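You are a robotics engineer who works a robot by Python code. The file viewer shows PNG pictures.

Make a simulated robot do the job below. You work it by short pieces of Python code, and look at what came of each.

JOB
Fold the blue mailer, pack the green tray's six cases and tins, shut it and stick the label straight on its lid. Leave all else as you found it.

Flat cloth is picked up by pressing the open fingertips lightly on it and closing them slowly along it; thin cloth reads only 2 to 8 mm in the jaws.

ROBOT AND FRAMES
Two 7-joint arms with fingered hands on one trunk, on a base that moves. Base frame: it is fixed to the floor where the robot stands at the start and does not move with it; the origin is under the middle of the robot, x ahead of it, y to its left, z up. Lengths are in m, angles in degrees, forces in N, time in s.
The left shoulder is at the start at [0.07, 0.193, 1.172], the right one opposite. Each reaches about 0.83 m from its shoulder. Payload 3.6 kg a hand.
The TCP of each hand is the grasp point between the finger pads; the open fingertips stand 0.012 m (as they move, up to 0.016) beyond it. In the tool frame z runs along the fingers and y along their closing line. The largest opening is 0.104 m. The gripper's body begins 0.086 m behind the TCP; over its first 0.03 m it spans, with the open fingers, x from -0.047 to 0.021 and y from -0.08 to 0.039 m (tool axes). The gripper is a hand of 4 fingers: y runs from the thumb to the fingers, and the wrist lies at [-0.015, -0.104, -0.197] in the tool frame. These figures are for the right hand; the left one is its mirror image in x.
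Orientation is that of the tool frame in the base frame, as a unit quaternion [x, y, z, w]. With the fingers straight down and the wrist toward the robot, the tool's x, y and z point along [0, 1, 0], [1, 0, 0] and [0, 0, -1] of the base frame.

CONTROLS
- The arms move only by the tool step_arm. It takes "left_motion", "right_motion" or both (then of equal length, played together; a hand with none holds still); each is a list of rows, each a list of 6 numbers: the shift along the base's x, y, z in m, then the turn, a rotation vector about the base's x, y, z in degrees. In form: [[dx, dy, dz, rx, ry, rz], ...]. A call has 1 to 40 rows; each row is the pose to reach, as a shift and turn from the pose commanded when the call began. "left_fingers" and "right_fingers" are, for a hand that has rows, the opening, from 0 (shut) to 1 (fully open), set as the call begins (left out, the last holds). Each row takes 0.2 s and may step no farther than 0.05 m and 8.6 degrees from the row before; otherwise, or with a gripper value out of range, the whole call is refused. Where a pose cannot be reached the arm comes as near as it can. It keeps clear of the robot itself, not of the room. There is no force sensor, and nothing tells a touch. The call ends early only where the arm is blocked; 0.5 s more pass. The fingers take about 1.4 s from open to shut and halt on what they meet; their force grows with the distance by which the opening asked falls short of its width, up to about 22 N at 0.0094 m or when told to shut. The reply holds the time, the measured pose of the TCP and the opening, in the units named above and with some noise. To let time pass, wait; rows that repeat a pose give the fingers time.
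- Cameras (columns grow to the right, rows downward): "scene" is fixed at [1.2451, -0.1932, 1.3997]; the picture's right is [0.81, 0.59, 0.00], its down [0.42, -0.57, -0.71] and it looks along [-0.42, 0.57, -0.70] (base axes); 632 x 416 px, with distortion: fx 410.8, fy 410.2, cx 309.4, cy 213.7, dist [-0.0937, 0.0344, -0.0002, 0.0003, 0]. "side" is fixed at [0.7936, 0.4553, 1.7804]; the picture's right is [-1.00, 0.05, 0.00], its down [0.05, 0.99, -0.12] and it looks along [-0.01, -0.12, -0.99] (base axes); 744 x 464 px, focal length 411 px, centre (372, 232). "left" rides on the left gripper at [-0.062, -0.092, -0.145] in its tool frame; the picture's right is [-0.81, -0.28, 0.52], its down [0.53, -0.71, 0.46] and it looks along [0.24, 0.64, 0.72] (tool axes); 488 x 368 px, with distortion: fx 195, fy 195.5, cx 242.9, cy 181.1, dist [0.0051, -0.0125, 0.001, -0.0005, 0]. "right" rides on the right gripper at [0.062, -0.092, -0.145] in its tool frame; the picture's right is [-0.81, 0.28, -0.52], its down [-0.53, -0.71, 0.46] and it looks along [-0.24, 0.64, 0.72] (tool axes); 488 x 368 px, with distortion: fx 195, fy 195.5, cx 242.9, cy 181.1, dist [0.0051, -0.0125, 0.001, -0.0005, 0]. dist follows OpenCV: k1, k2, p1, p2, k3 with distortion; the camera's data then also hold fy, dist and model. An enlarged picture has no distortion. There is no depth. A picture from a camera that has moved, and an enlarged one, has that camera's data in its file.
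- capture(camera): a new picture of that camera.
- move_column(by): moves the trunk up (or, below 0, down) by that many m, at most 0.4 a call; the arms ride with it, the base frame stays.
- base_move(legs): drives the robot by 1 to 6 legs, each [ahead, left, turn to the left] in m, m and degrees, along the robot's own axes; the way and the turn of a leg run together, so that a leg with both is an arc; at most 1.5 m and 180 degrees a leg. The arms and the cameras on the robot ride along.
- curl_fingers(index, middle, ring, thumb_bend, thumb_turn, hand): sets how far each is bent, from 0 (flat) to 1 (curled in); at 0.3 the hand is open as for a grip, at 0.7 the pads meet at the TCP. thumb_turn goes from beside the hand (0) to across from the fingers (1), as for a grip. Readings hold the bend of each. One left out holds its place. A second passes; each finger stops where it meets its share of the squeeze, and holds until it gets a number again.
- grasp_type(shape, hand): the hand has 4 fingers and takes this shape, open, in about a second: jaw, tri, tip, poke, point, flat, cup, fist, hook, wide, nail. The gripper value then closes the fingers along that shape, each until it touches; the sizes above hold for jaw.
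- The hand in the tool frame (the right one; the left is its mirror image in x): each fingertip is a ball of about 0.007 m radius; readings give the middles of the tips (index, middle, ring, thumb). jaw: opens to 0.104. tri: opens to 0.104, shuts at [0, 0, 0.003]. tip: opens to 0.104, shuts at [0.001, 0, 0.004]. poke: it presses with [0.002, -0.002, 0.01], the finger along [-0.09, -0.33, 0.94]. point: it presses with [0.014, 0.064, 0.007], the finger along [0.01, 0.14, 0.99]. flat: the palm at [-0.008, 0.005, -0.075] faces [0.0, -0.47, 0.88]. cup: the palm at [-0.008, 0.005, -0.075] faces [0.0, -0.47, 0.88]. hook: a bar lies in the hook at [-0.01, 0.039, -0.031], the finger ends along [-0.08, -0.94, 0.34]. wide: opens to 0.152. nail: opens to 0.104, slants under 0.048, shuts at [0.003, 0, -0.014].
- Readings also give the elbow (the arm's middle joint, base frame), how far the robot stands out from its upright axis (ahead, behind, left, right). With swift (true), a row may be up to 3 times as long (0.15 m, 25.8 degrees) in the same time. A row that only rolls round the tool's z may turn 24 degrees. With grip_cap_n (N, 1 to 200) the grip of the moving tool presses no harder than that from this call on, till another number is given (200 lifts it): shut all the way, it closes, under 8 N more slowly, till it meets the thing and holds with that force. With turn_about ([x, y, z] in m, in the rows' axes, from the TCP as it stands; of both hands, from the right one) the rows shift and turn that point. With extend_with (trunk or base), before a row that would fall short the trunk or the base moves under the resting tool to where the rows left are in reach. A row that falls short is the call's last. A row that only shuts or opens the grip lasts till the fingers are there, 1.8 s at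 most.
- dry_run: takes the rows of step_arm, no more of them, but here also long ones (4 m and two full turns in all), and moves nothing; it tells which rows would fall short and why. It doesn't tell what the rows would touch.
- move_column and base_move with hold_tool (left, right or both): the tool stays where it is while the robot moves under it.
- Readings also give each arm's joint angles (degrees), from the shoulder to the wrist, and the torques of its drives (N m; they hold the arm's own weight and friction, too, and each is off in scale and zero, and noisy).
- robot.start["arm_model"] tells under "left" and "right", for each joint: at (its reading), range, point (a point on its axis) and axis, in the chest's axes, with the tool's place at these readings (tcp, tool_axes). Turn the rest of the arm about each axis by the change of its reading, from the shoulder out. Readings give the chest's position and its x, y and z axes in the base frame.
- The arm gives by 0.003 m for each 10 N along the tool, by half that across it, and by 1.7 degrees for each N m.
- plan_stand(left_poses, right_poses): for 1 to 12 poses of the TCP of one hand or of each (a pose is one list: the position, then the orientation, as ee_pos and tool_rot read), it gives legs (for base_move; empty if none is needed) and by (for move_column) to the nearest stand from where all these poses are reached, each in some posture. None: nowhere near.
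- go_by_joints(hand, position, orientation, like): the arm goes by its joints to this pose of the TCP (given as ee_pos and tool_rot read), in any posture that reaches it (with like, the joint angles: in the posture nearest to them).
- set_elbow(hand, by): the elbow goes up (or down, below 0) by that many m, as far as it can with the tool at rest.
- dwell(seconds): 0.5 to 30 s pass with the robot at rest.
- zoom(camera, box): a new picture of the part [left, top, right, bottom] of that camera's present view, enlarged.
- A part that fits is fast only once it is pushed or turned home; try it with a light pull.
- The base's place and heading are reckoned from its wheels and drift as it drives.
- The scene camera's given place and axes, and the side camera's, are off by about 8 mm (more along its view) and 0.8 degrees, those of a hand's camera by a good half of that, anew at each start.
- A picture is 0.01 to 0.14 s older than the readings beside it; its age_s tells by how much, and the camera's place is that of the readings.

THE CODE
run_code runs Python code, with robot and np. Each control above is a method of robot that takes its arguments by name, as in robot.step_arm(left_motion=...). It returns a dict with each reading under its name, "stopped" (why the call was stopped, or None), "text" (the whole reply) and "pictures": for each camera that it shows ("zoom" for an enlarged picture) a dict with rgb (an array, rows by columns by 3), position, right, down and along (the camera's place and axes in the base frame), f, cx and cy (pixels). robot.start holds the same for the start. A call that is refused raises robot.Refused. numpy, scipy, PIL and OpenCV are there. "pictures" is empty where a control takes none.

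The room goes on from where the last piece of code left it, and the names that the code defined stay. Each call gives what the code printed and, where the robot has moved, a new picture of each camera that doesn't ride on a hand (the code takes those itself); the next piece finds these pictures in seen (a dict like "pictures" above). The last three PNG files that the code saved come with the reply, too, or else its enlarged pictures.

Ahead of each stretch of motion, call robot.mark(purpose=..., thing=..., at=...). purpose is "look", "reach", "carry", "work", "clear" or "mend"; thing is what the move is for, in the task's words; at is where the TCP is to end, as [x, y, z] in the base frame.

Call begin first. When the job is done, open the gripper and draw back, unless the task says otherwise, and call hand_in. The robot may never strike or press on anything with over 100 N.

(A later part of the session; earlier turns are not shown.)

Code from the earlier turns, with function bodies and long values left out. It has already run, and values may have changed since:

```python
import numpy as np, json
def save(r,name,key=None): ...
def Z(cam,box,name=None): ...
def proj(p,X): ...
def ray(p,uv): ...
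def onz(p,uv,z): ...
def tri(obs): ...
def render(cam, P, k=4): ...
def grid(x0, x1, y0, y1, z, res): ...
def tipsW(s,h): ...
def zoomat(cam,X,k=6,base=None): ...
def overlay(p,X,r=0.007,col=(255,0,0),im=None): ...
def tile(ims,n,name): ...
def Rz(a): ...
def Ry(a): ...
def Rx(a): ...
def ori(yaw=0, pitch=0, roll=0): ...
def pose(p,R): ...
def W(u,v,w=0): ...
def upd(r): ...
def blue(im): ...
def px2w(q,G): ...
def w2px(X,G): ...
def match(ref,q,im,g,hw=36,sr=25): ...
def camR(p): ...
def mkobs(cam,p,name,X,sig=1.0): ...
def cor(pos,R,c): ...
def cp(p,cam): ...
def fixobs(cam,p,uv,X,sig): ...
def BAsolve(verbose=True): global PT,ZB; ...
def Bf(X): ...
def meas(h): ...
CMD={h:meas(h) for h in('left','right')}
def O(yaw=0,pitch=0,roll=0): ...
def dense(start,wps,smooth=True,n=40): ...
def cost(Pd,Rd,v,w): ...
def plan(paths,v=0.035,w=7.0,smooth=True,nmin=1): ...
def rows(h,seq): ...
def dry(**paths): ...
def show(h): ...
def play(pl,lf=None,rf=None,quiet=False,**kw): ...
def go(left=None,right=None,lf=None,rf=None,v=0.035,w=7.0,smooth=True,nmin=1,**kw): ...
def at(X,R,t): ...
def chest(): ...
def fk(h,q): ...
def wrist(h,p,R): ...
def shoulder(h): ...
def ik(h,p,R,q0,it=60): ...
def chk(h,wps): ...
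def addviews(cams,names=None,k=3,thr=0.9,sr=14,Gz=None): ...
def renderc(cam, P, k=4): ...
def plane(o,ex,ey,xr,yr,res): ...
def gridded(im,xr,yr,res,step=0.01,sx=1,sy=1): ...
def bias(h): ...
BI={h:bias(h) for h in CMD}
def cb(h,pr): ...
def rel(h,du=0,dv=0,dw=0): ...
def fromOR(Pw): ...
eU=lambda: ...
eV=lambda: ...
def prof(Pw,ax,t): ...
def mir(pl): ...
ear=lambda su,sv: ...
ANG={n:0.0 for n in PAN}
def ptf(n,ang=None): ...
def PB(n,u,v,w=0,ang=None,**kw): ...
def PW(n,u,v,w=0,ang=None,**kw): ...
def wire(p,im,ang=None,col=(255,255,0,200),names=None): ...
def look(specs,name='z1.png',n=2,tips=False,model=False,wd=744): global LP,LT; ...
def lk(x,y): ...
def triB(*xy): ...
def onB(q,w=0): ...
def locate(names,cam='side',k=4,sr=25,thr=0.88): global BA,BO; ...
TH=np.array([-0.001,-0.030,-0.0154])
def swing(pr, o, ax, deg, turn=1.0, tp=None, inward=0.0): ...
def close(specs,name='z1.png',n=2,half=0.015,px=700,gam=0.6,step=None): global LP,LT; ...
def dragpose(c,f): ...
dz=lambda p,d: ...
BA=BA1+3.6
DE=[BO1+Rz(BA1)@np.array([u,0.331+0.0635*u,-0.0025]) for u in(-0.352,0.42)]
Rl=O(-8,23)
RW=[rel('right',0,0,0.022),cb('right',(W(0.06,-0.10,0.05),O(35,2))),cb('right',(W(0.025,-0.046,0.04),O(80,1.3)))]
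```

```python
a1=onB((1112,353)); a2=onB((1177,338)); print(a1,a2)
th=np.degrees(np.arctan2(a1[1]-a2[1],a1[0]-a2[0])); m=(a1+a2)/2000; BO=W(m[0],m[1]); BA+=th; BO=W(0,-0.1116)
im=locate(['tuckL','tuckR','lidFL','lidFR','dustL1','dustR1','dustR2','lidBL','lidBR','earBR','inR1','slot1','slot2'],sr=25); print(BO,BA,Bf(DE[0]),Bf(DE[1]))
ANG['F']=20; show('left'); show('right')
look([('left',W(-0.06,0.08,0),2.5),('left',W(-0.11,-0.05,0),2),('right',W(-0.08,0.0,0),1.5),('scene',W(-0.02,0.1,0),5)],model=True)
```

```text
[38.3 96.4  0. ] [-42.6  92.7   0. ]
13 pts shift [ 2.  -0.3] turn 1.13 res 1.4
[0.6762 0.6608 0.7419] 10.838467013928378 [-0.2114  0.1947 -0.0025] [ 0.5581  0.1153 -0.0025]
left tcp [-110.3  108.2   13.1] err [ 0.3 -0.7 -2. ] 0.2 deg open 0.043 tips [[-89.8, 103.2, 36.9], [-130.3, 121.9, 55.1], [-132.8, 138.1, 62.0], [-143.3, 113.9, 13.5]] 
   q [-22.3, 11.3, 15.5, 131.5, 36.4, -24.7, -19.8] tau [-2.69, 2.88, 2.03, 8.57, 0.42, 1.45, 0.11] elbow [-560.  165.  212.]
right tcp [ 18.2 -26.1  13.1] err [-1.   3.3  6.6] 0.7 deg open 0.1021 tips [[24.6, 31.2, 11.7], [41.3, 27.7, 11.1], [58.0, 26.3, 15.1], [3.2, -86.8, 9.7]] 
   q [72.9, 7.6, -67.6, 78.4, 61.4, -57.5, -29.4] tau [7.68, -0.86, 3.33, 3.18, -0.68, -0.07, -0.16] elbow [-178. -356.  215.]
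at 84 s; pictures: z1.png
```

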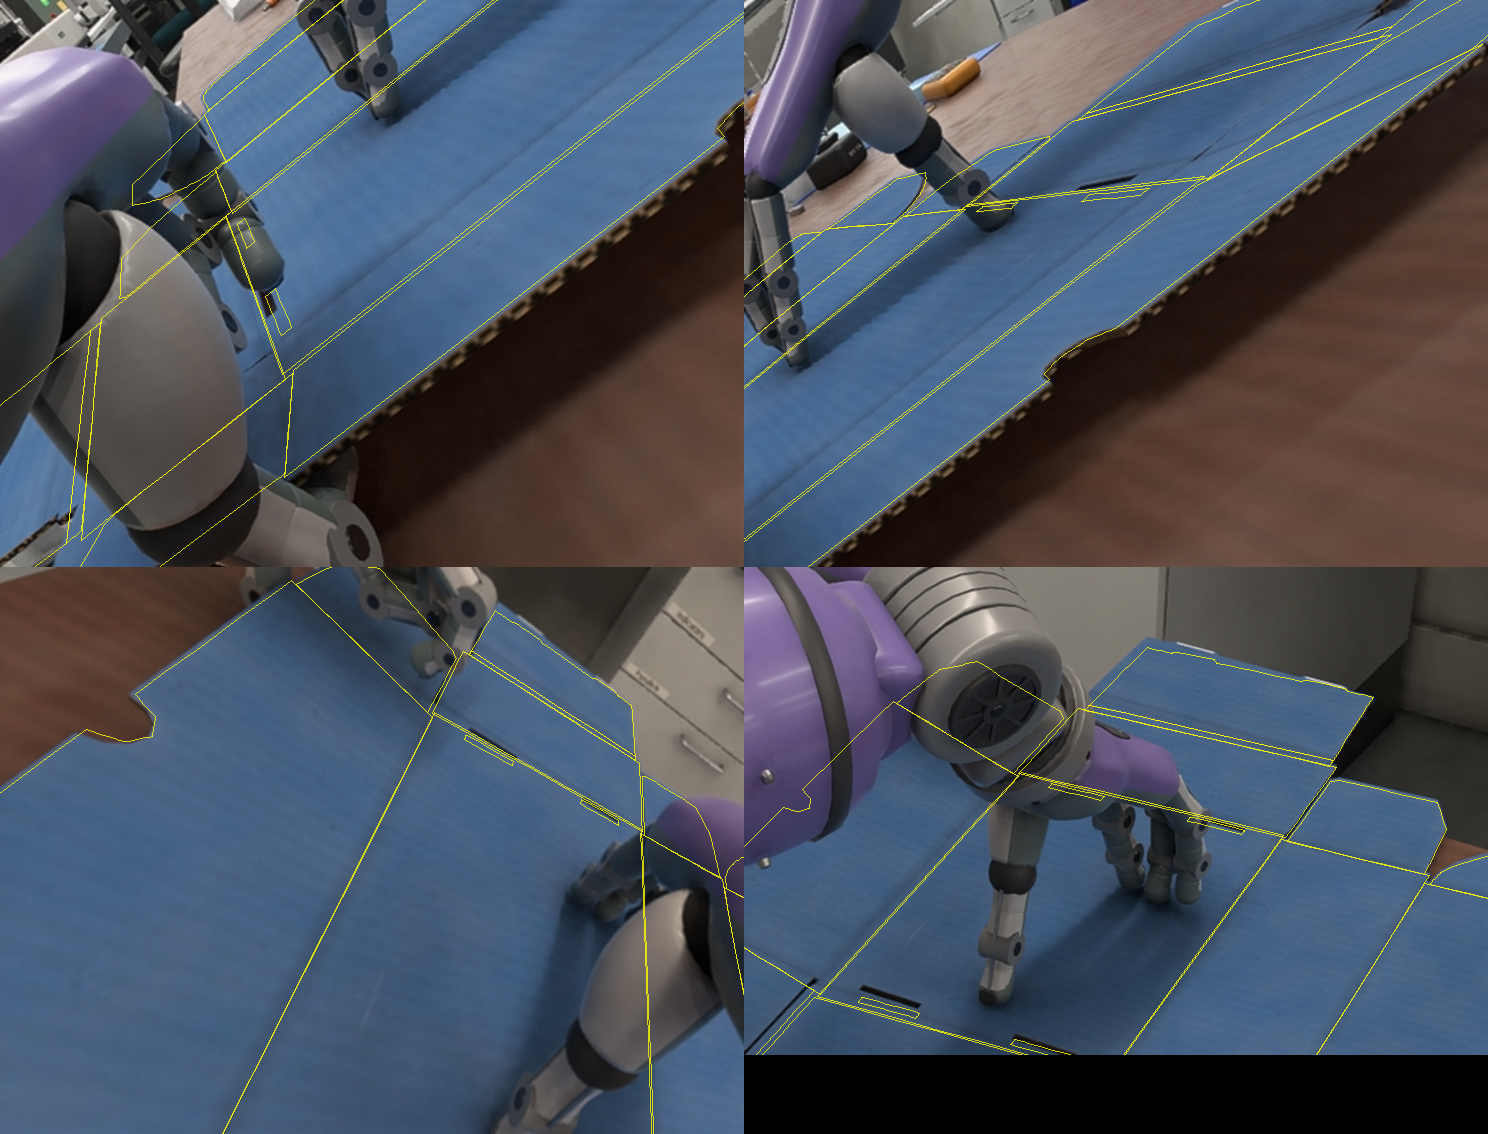

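```python
RW=[rel('right',0,0,0.02),cb('right',(W(-0.008,-0.03,0.032),O(90,1.3))),cb('right',(W(-0.008,-0.03,0.0035),O(90,1.3)))]
robot.mark(purpose='mend',thing='blue mailer, base',at=RW[-1][0].tolist())
go(right=RW,v=0.012,w=5)
im=locate(['tuckL','tuckR','lidFL','lidFR','dustL1','dustR1','dustR2','lidBL','lidBR','earBR','inR1','slot1','slot2'],sr=20); print(BO,BA); show('left')
look([('left',W(-0.06,0.08,0),2.5),('left',W(-0.11,-0.05,0),2),('right',W(-0.08,0.0,0),1.5),('scene',W(-0.02,0.1,0),5)],model=True)
```

```text
right tcp [ -8.8 -27.   10.5] err [-1.8  3.2  7. ] 0.7 deg open 0.0961 tips [[-14.8, 30.3, 9.4], [2.2, 30.5, 8.9], [18.9, 32.7, 12.9], [-8.6, -87.7, 7.4]] 
   q [72.8, 8.3, -68.5, 79.3, 68.9, -61.0, -42.3] tau [7.09, -1.31, 2.74, 3.28, -0.68, -0.26, 0.0] elbow [-180. -364.  218.]
13 pts shift [1.2 0.2] turn -0.17 res 0.3
[0.6773 0.6612 0.7419] 10.669128617231006
left tcp [-110.7  107.9   12.4] err [ 1.5 -0.5 -2.7] 0.2 deg open 0.0439 tips [[-90.2, 103.0, 36.2], [-130.7, 121.6, 54.4], [-133.2, 137.8, 61.3], [-144.9, 113.8, 12.9]] 
   q [-22.2, 11.4, 15.4, 131.3, 36.5, -24.6, -19.9] tau [-2.15, 2.87, 1.87, 9.04, 0.5, 1.56, 0.12] elbow [-559.  168.  212.]
at 92 s; pictures: scene, side, z1.png
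```

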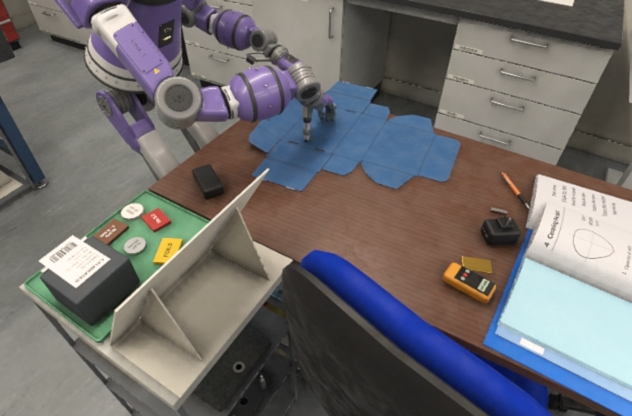

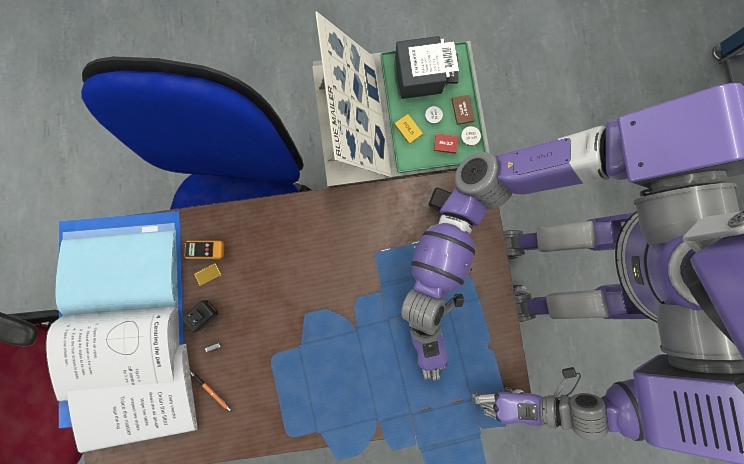

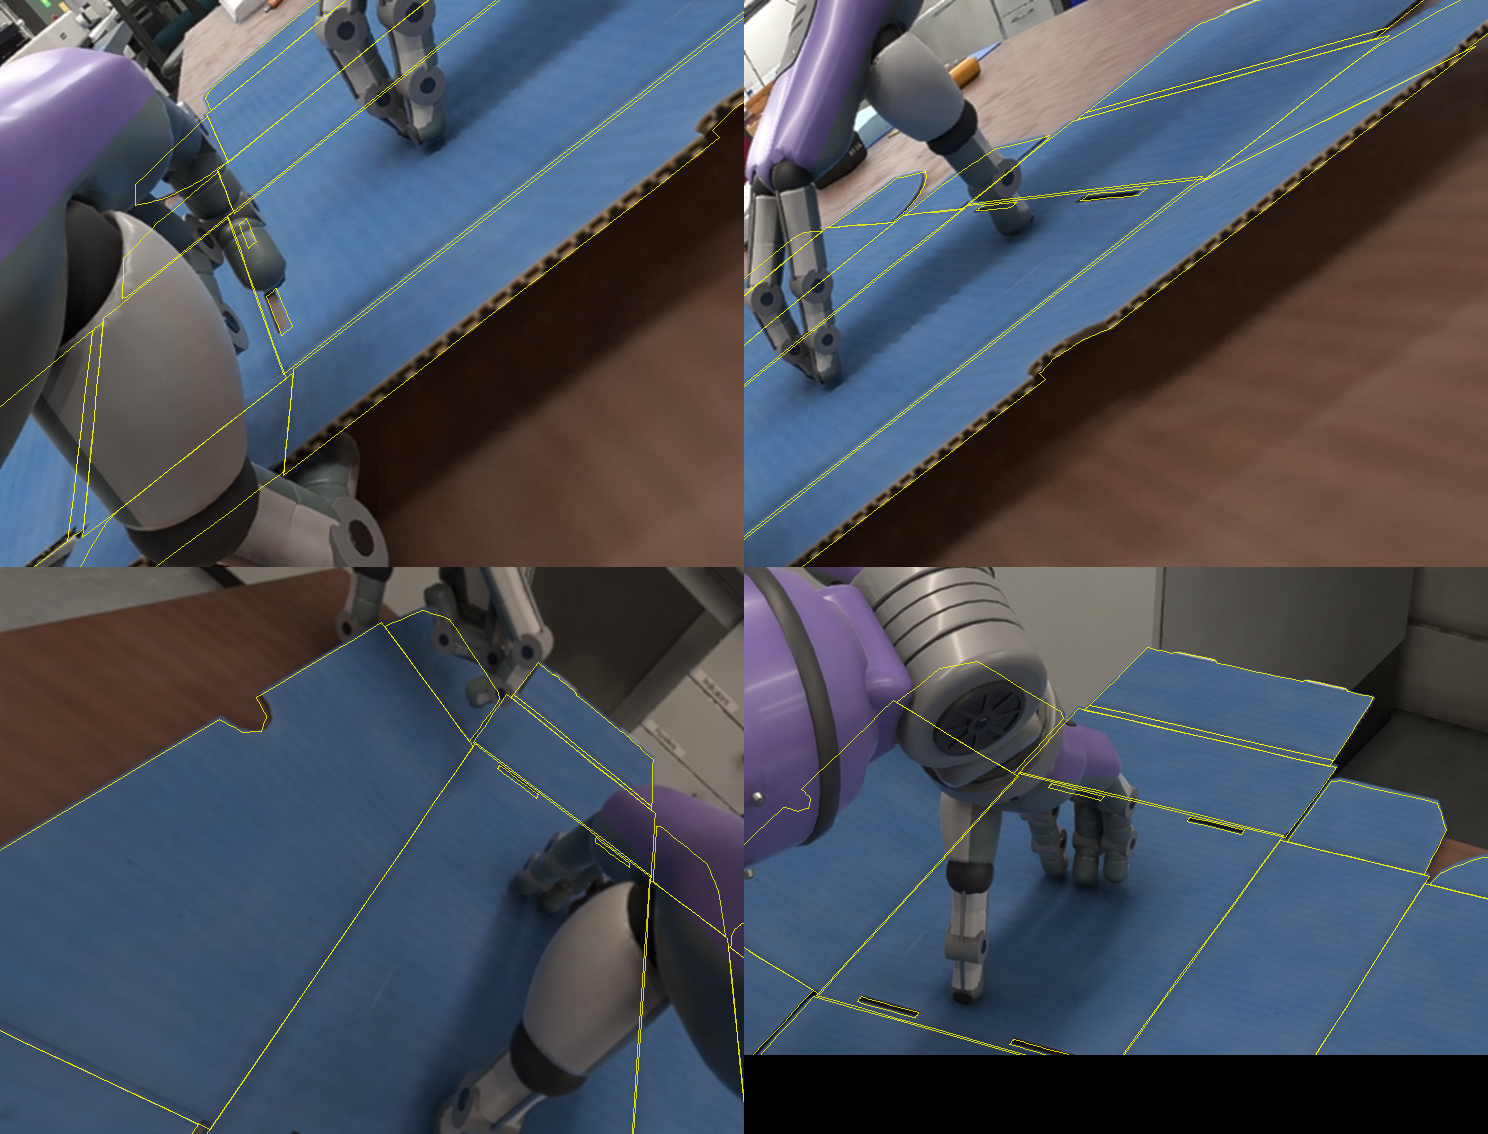

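```python
o=W(-0.0762,0,-0.0013); c0=CMD['left']
def sl(pr,du=0,dv=0,dw=0): return (pr[0]+Rz(BA)@np.array([du,dv,dw]),pr[1])
seq=[sl(swing(c0,o,eV(),d,0.0,TH,-0.002*min(1,d/20)),0,-0.008*min(1,d/30)) for d in np.arange(7.5,46,7.5)]
robot.mark(purpose='work',thing='blue mailer, front wall',at=W(-0.02,0.1,0.06).tolist())
play({'left':seq}); show('right'); ANG['F']=66
look([('left',W(-0.1,0.08,0.03),1.5),('side',W(-0.05,0.0,0),3),('right',W(-0.08,0.0,0.02),1.2),('scene',W(-0.02,0.0,0),3.5)],model=True)
```

```text
left tcp [-78.5 101.   61. ] err [1.1 0.6 0.9] 0.2 deg open 0.0438 tips [[-58.0, 96.1, 84.8], [-98.4, 114.8, 103.0], [-101.0, 131.1, 109.8], [-111.7, 105.9, 62.4]] 
   q [-16.2, 13.3, 17.1, 138.7, 29.2, -37.1, -8.7] tau [0.07, 2.79, 2.3, 8.89, 0.2, 1.63, 0.17] elbow [-531.  172.  192.]
right tcp [ -9.5 -27.6  10.1] err [-1.4  2.8  6.6] 0.4 deg open 0.0933 tips [[-15.6, 29.7, 8.5], [1.6, 32.7, 7.6], [18.0, 32.2, 12.1], [-9.4, -85.5, 7.7]] 
   q [72.9, 8.3, -68.6, 79.5, 68.4, -61.2, -41.8] tau [6.83, -1.52, 1.92, 2.48, -0.38, -0.4, 0.04] elbow [-180. -363.  217.]
at 96 s; pictures: scene, side, z1.png
```

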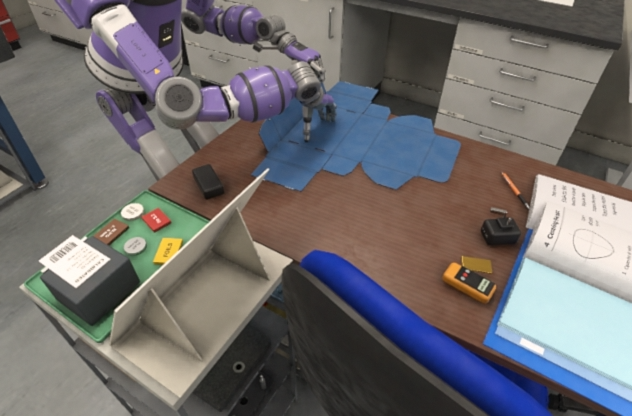

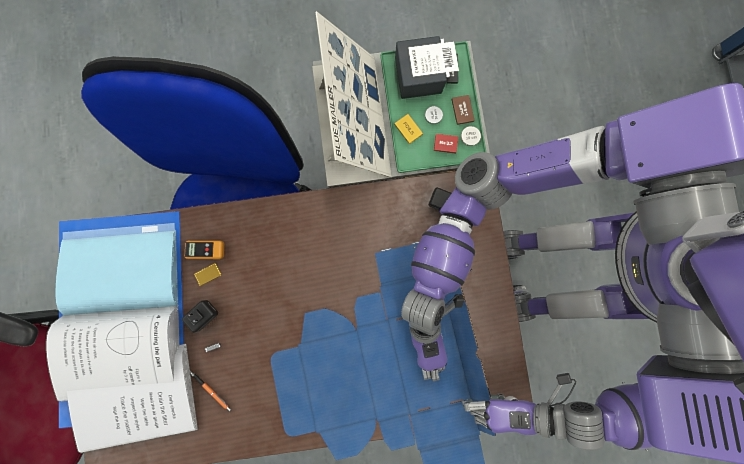

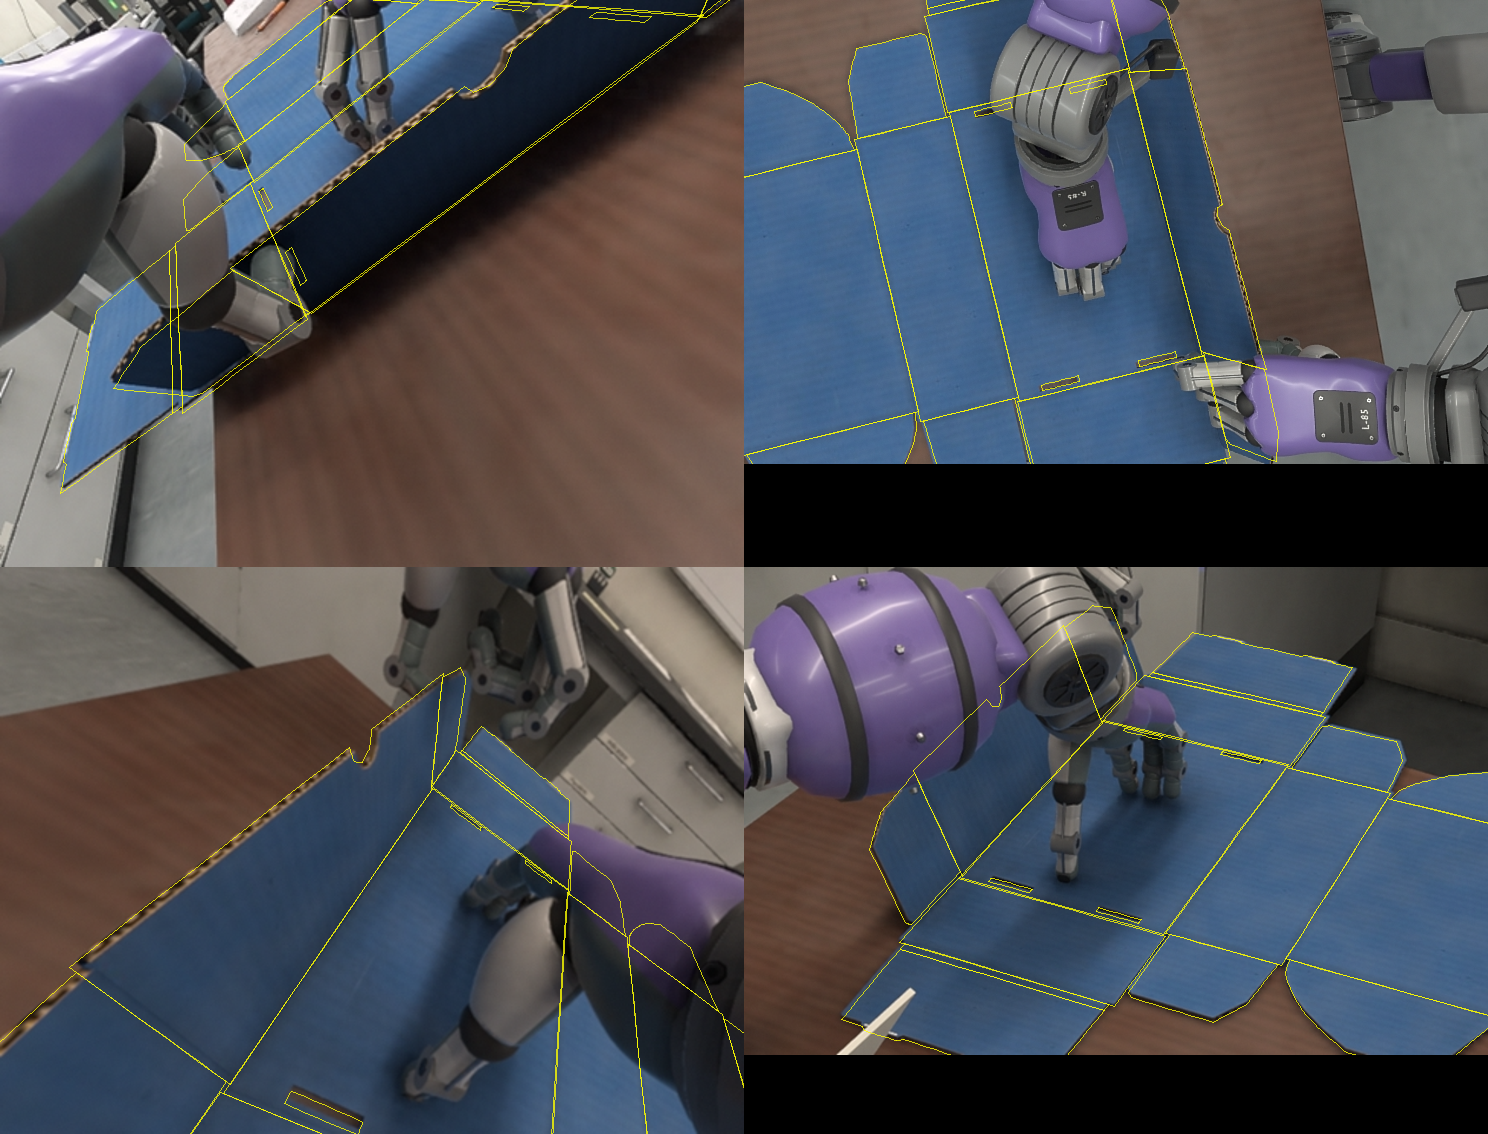

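```python
c0=CMD['left']
seq=[sl(swing(c0,o,eV(),d,0.1,TH,0.002*min(1,d/40)),0,-0.018*min(1,d/27)) for d in np.arange(9,55,9.0)]
play({'left':seq}); show('right'); ANG['F']=120
look([('left',W(-0.1,0.08,0.03),1.5),('side',W(-0.05,0.0,0),3),('right',W(-0.08,0.0,0.02),1.2),('scene',W(-0.02,0.0,0),3.5)],'z2.png',model=True)
c1=CMD['left']; play({'left':[swing(c1,o,eV(),-d,0.0,TH) for d in (12,24,36,45)]}); ANG['F']=90
look([('left',W(-0.1,0.08,0.03),1.5),('side',W(-0.05,0.0,0),3),('right',W(-0.08,0.0,0.02),1.2),('scene',W(-0.02,0.0,0),3.5)],model=True)
```

```text
left tcp [-15.2  82.2  58.3] err [-1.1 -0.2 -0.2] 0.4 deg open 0.0437 tips [[7.4, 77.1, 80.1], [-31.1, 95.7, 102.0], [-33.0, 111.9, 109.2], [-48.1, 87.1, 62.8]] 
   q [2.6, 13.9, 12.4, 133.2, 22.9, -54.7, -3.7] tau [3.05, 2.88, 1.5, 6.86, 0.0, 1.29, 0.09] elbow [-448.  165.  146.]
right tcp [ -8.2 -28.9   9. ] err [-0.1  1.4  5.5] 0.5 deg open 0.0918 tips [[-14.0, 28.4, 7.2], [3.0, 31.2, 8.3], [19.7, 30.7, 10.7], [-8.5, -86.9, 6.8]] 
   q [73.0, 8.2, -68.7, 79.4, 68.2, -61.2, -41.5] tau [6.22, -1.37, 2.16, 3.1, -0.04, -0.61, -0.17] elbow [-180. -363.  217.]
left tcp [-69.   83.3  60.7] err [-0.2  0.9  0.6] 0.3 deg open 0.0434 tips [[-46.4, 78.3, 82.5], [-85.0, 96.9, 104.4], [-86.9, 113.1, 111.6], [-101.3, 89.0, 65.9]] 
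   q [-9.5, 13.0, 14.0, 140.3, 23.3, -49.6, -3.6] tau [-0.03, 3.12, 2.0, 6.99, 0.16, 0.98, 0.02] elbow [-507.  167.  172.]
at 104 s; pictures: scene, side, z2.png, z1.png
```

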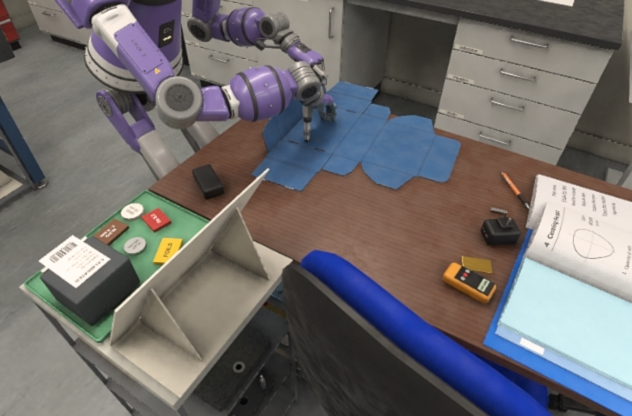

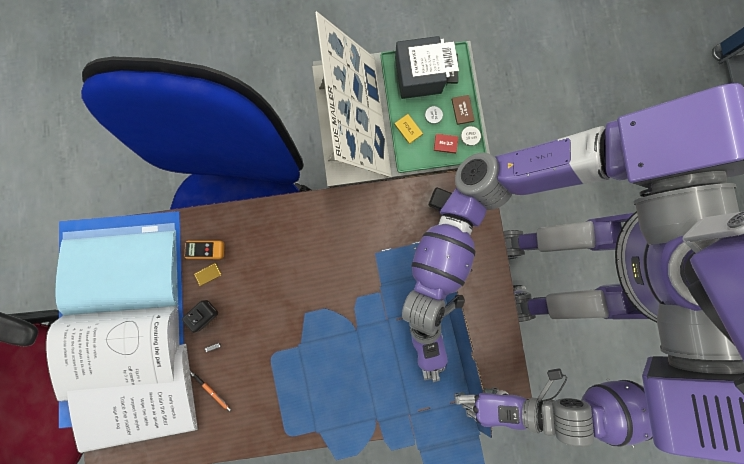

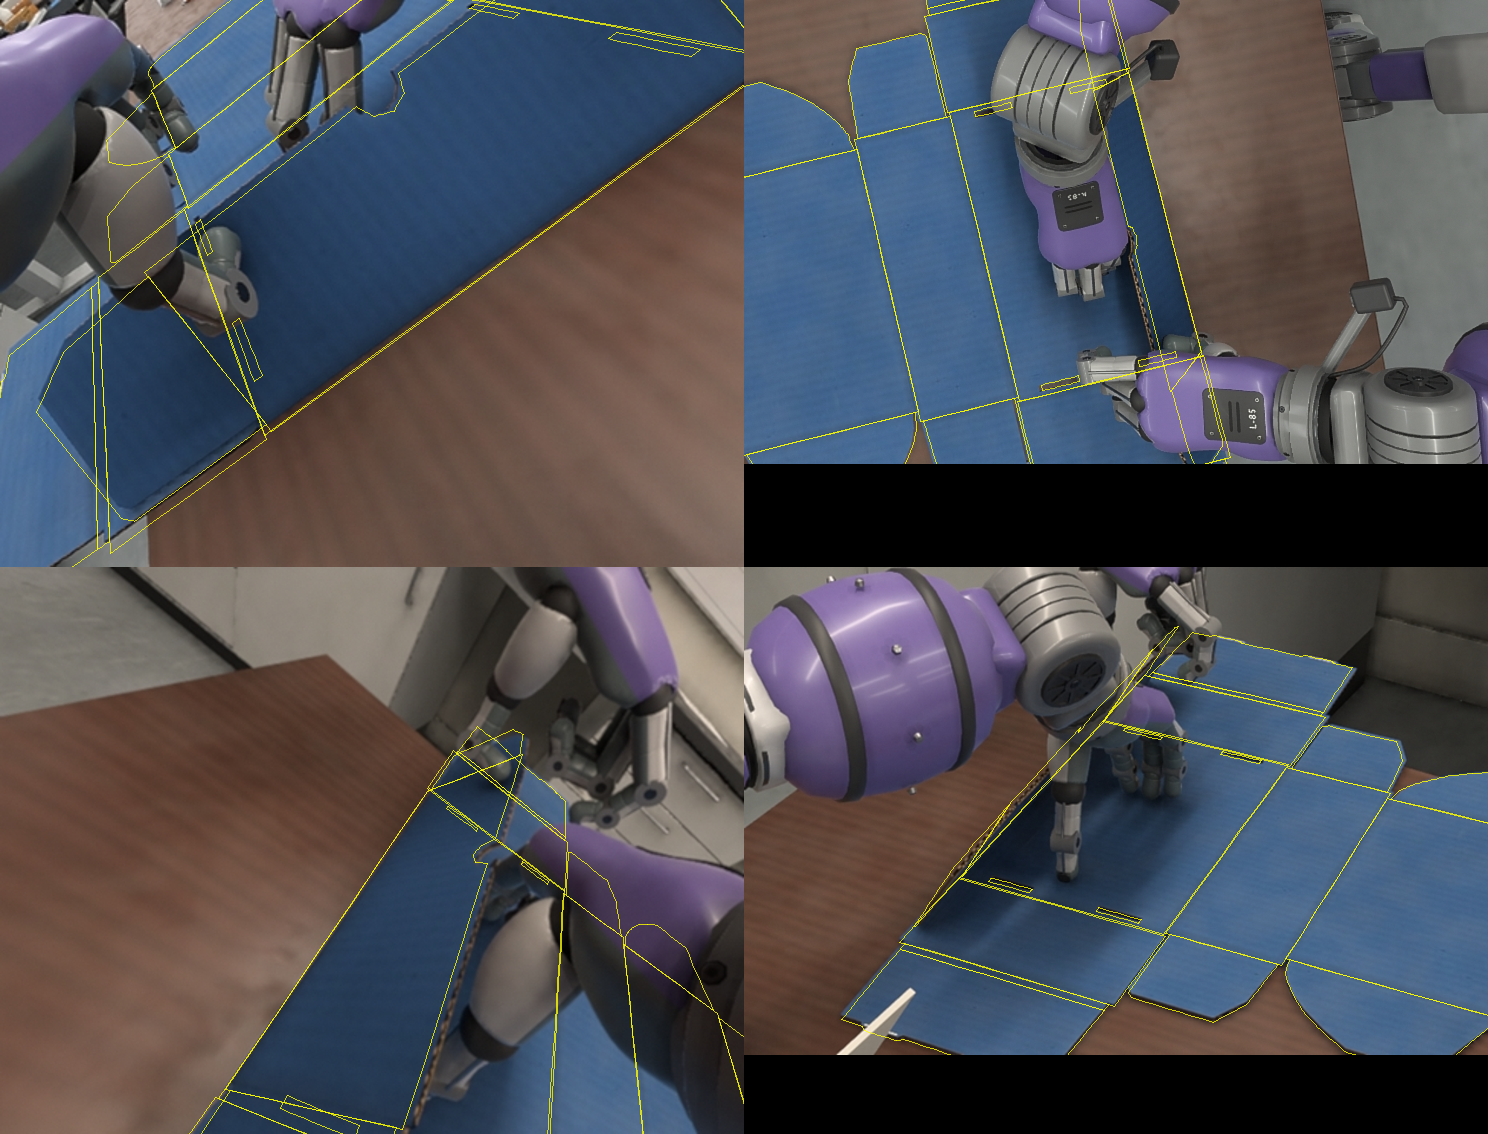

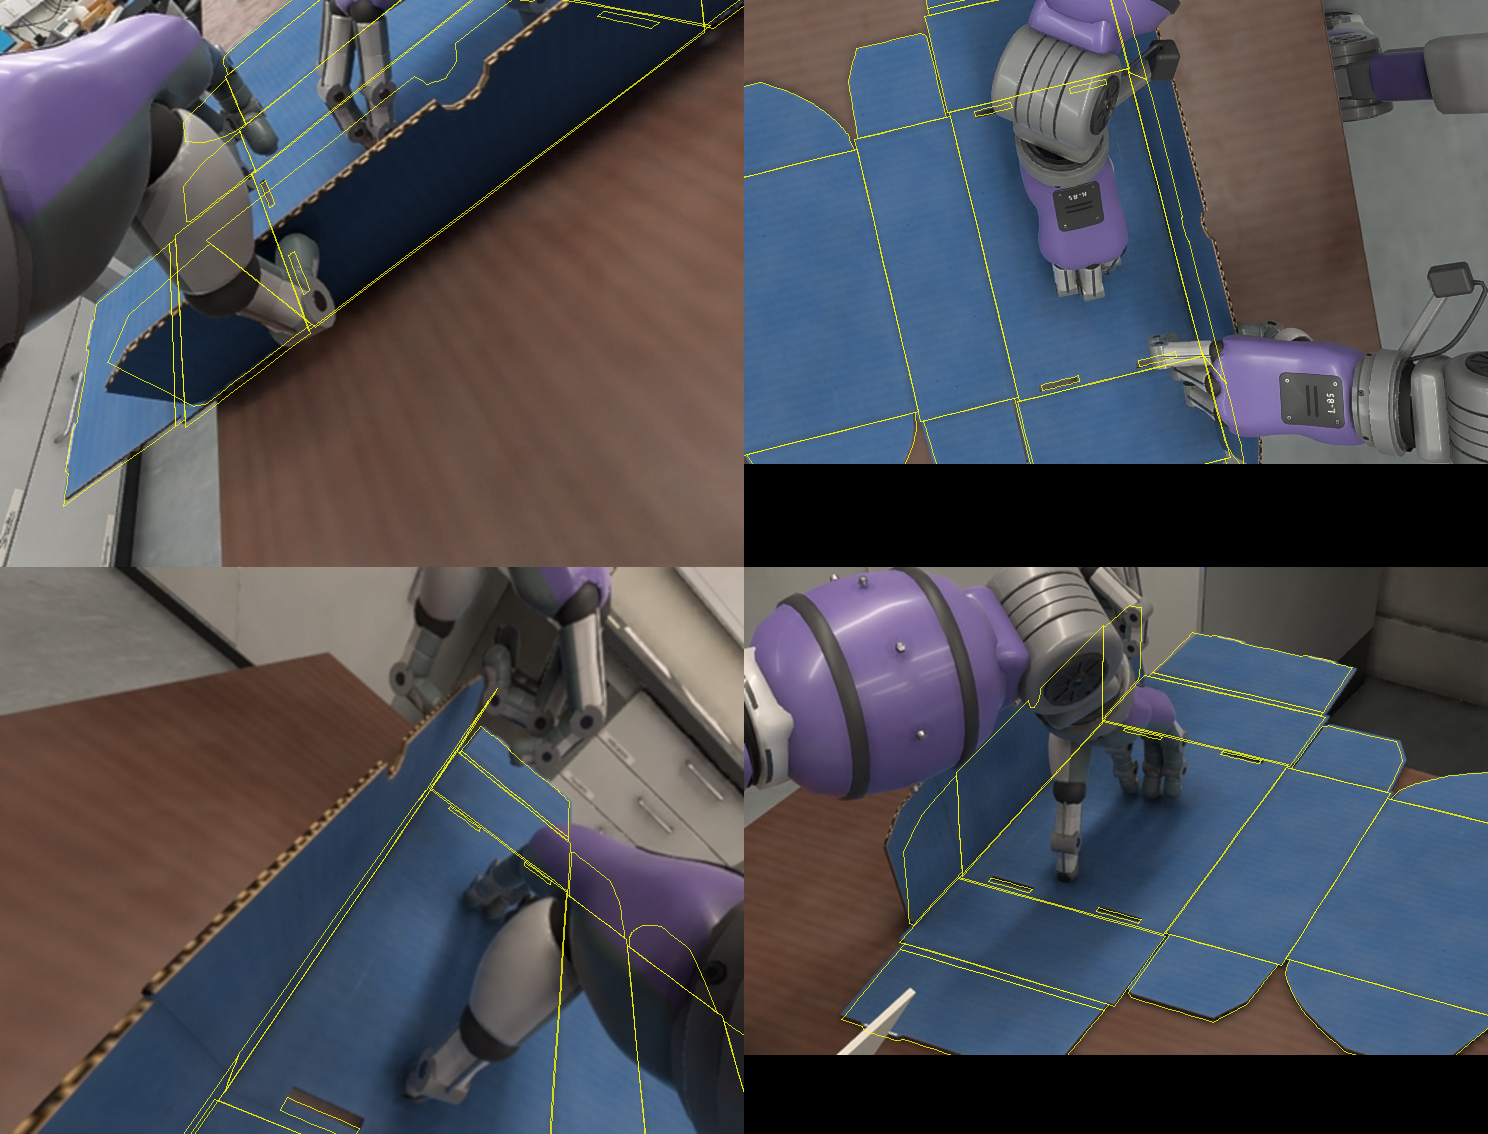

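```python
c2=CMD['left']; play({'left':[swing(c2,o,eV(),-d,0.0,TH) for d in (8,15)]}); ANG['F']=70
look([('left',W(-0.1,0.08,0.03),1.5),('side',W(-0.05,0.0,0),3),('right',W(-0.08,0.0,0.02),1.2),('scene',W(-0.02,0.0,0),3.5)],model=True)
```

```text
left tcp [-84.   82.1  51.1] err [ 1.3 -0.3 -0.1] 0.2 deg open 0.0432 tips [[-61.4, 77.1, 72.8], [-99.9, 95.7, 94.8], [-101.8, 111.9, 102.0], [-115.6, 87.7, 56.8]] 
   q [-13.4, 11.9, 13.6, 140.2, 23.1, -45.7, -4.8] tau [-0.89, 2.51, 1.58, 7.04, 0.08, 0.8, 0.05] elbow [-523.  160.  181.]
at 108 s; pictures: scene, side, z1.png
```

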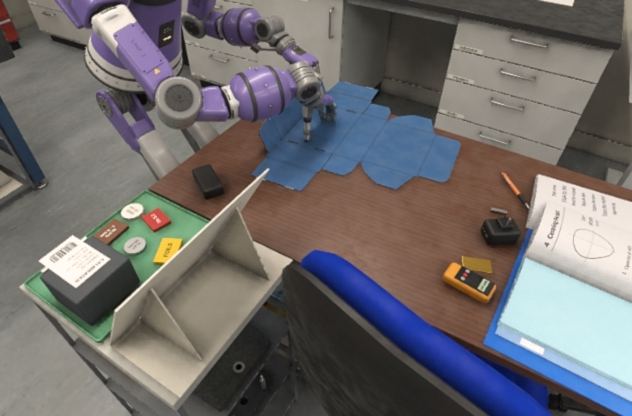

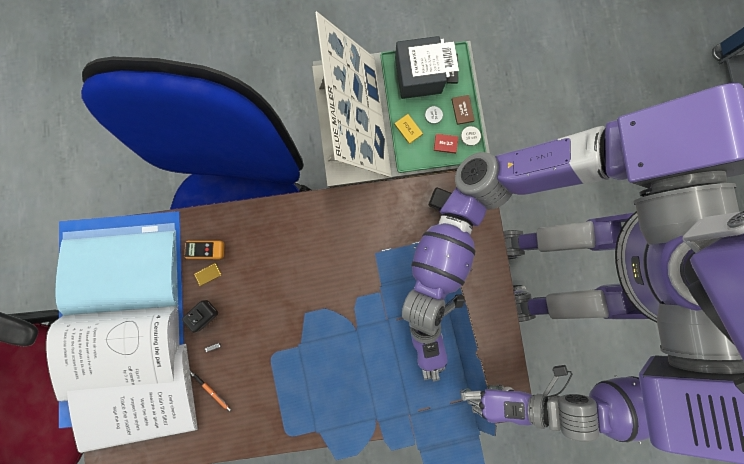

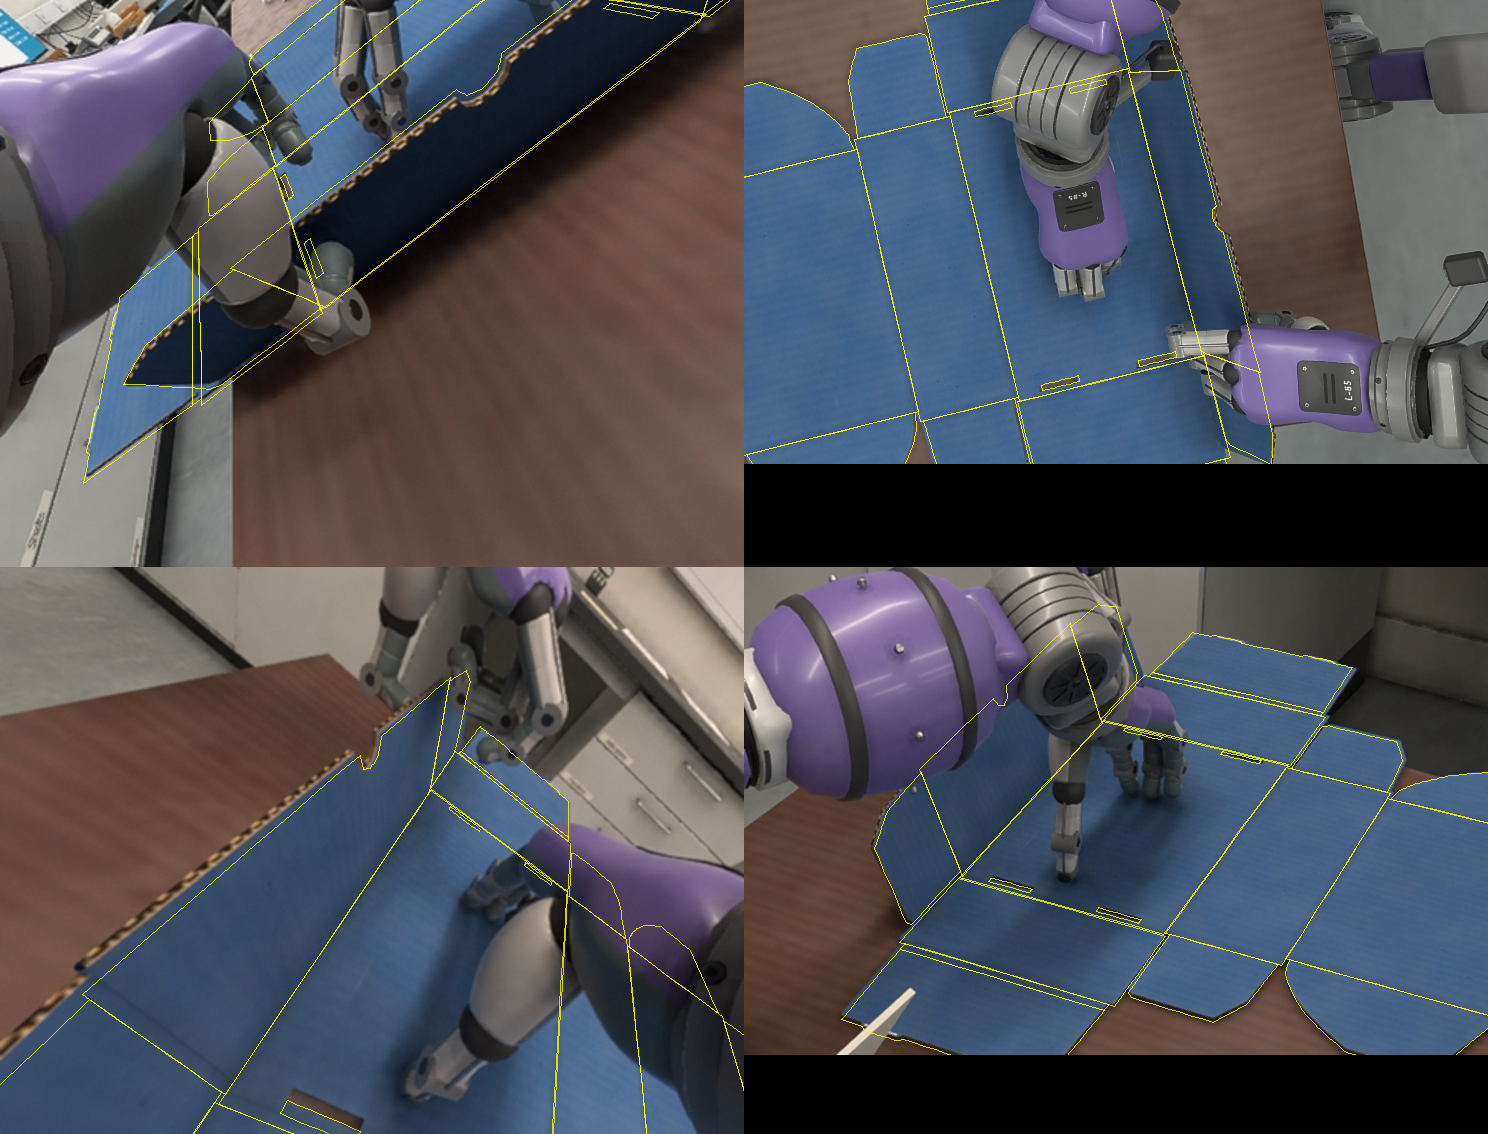

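```python
RW=[rel('right',0,0,0.013),cb('right',(W(0.027,-0.03,0.018),O(90,1.3))),cb('right',(W(0.027,-0.03,0.0045),O(90,1.3)))]
robot.mark(purpose='reach',thing='blue mailer, base',at=RW[-1][0].tolist())
go(right=RW,v=0.014,w=5)
BI['left']=np.array([0.0,0,0.0])
def wp(n,u,v,w,a): return PW(n,u,v,w,**{n:a})
seq=[at(wp('F',-76.2-65,86,-13,a),O(-10,np.interp(a,[70,155],[18,10])),TH) for a in np.arange(70,155,12.0)]
robot.mark(purpose='work',thing='blue mailer, front wall',at=seq[-1][0].tolist())
play({'left':seq}); show('right'); ANG['F']=153
look([('left',W(-0.05,0.08,0.03),1.5),('side',W(-0.05,0.0,0),3),('right',W(-0.04,0.0,0.02),1.2),('scene',W(-0.02,0.0,0),3.5)],'z2.png',model=True)
play({'left':[at(wp('F',-76.2-65,86,-13,a),O(-10,12),TH) for a in (140,125,110,95,80)]}); ANG['F']=88
look([('left',W(-0.1,0.08,0.03),1.5),('side',W(-0.05,0.0,0),3),('right',W(-0.08,0.0,0.02),1.2),('scene',W(-0.02,0.0,0),3.5)],model=True)
```

```text
right tcp [ 25.6 -28.1  10.5] err [-2.4  2.1  6. ] 0.5 deg open 0.0967 tips [[19.7, 29.3, 9.0], [36.1, 30.5, 8.4], [53.4, 31.6, 12.6], [25.7, -88.1, 7.9]] 
   q [75.5, 4.2, -66.4, 68.8, 72.2, -61.5, -49.1] tau [9.65, -1.0, 3.53, 3.66, -0.72, 0.0, -0.04] elbow [-169. -342.  228.]
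left tcp [ 7.2 83.1 36.1] err [-1.7  1.7  7.9] 0.3 deg open 0.0438 tips [[32.6, 78.0, 54.5], [-3.2, 94.5, 82.1], [-4.6, 110.3, 90.1], [-23.5, 87.5, 46.1]] 
   q [11.4, 17.4, 7.1, 126.7, 17.8, -63.6, 2.8] tau [2.82, 3.75, 1.19, 1.39, -0.54, 0.7, -0.04] elbow [-398.  173.  137.]
right tcp [ 25.7 -27.9  10.6] err [-2.2  2.3  6.1] 0.9 deg open 0.1014 tips [[20.1, 29.5, 9.3], [39.1, 32.9, 8.7], [53.8, 31.6, 13.1], [26.5, -87.8, 7.6]] 
   q [75.6, 4.3, -66.4, 69.0, 71.9, -61.3, -48.8] tau [8.14, -2.05, 2.89, 3.83, -0.13, -0.71, 0.08] elbow [-167. -341.  226.]
left tcp [-64.9  81.1  51.5] err [ 2.  -0.3 -0.5] 0.2 deg open 0.0432 tips [[-40.2, 76.1, 70.7], [-76.9, 92.7, 97.0], [-78.5, 108.6, 104.9], [-97.5, 85.6, 59.4]] 
   q [-5.0, 15.1, 10.6, 140.0, 16.9, -58.8, 3.0] tau [0.71, 3.25, 1.97, 7.21, 0.07, 0.75, 0.11] elbow [-483.  170.  163.]
at 114 s; pictures: scene, side, z2.png, z1.png
```

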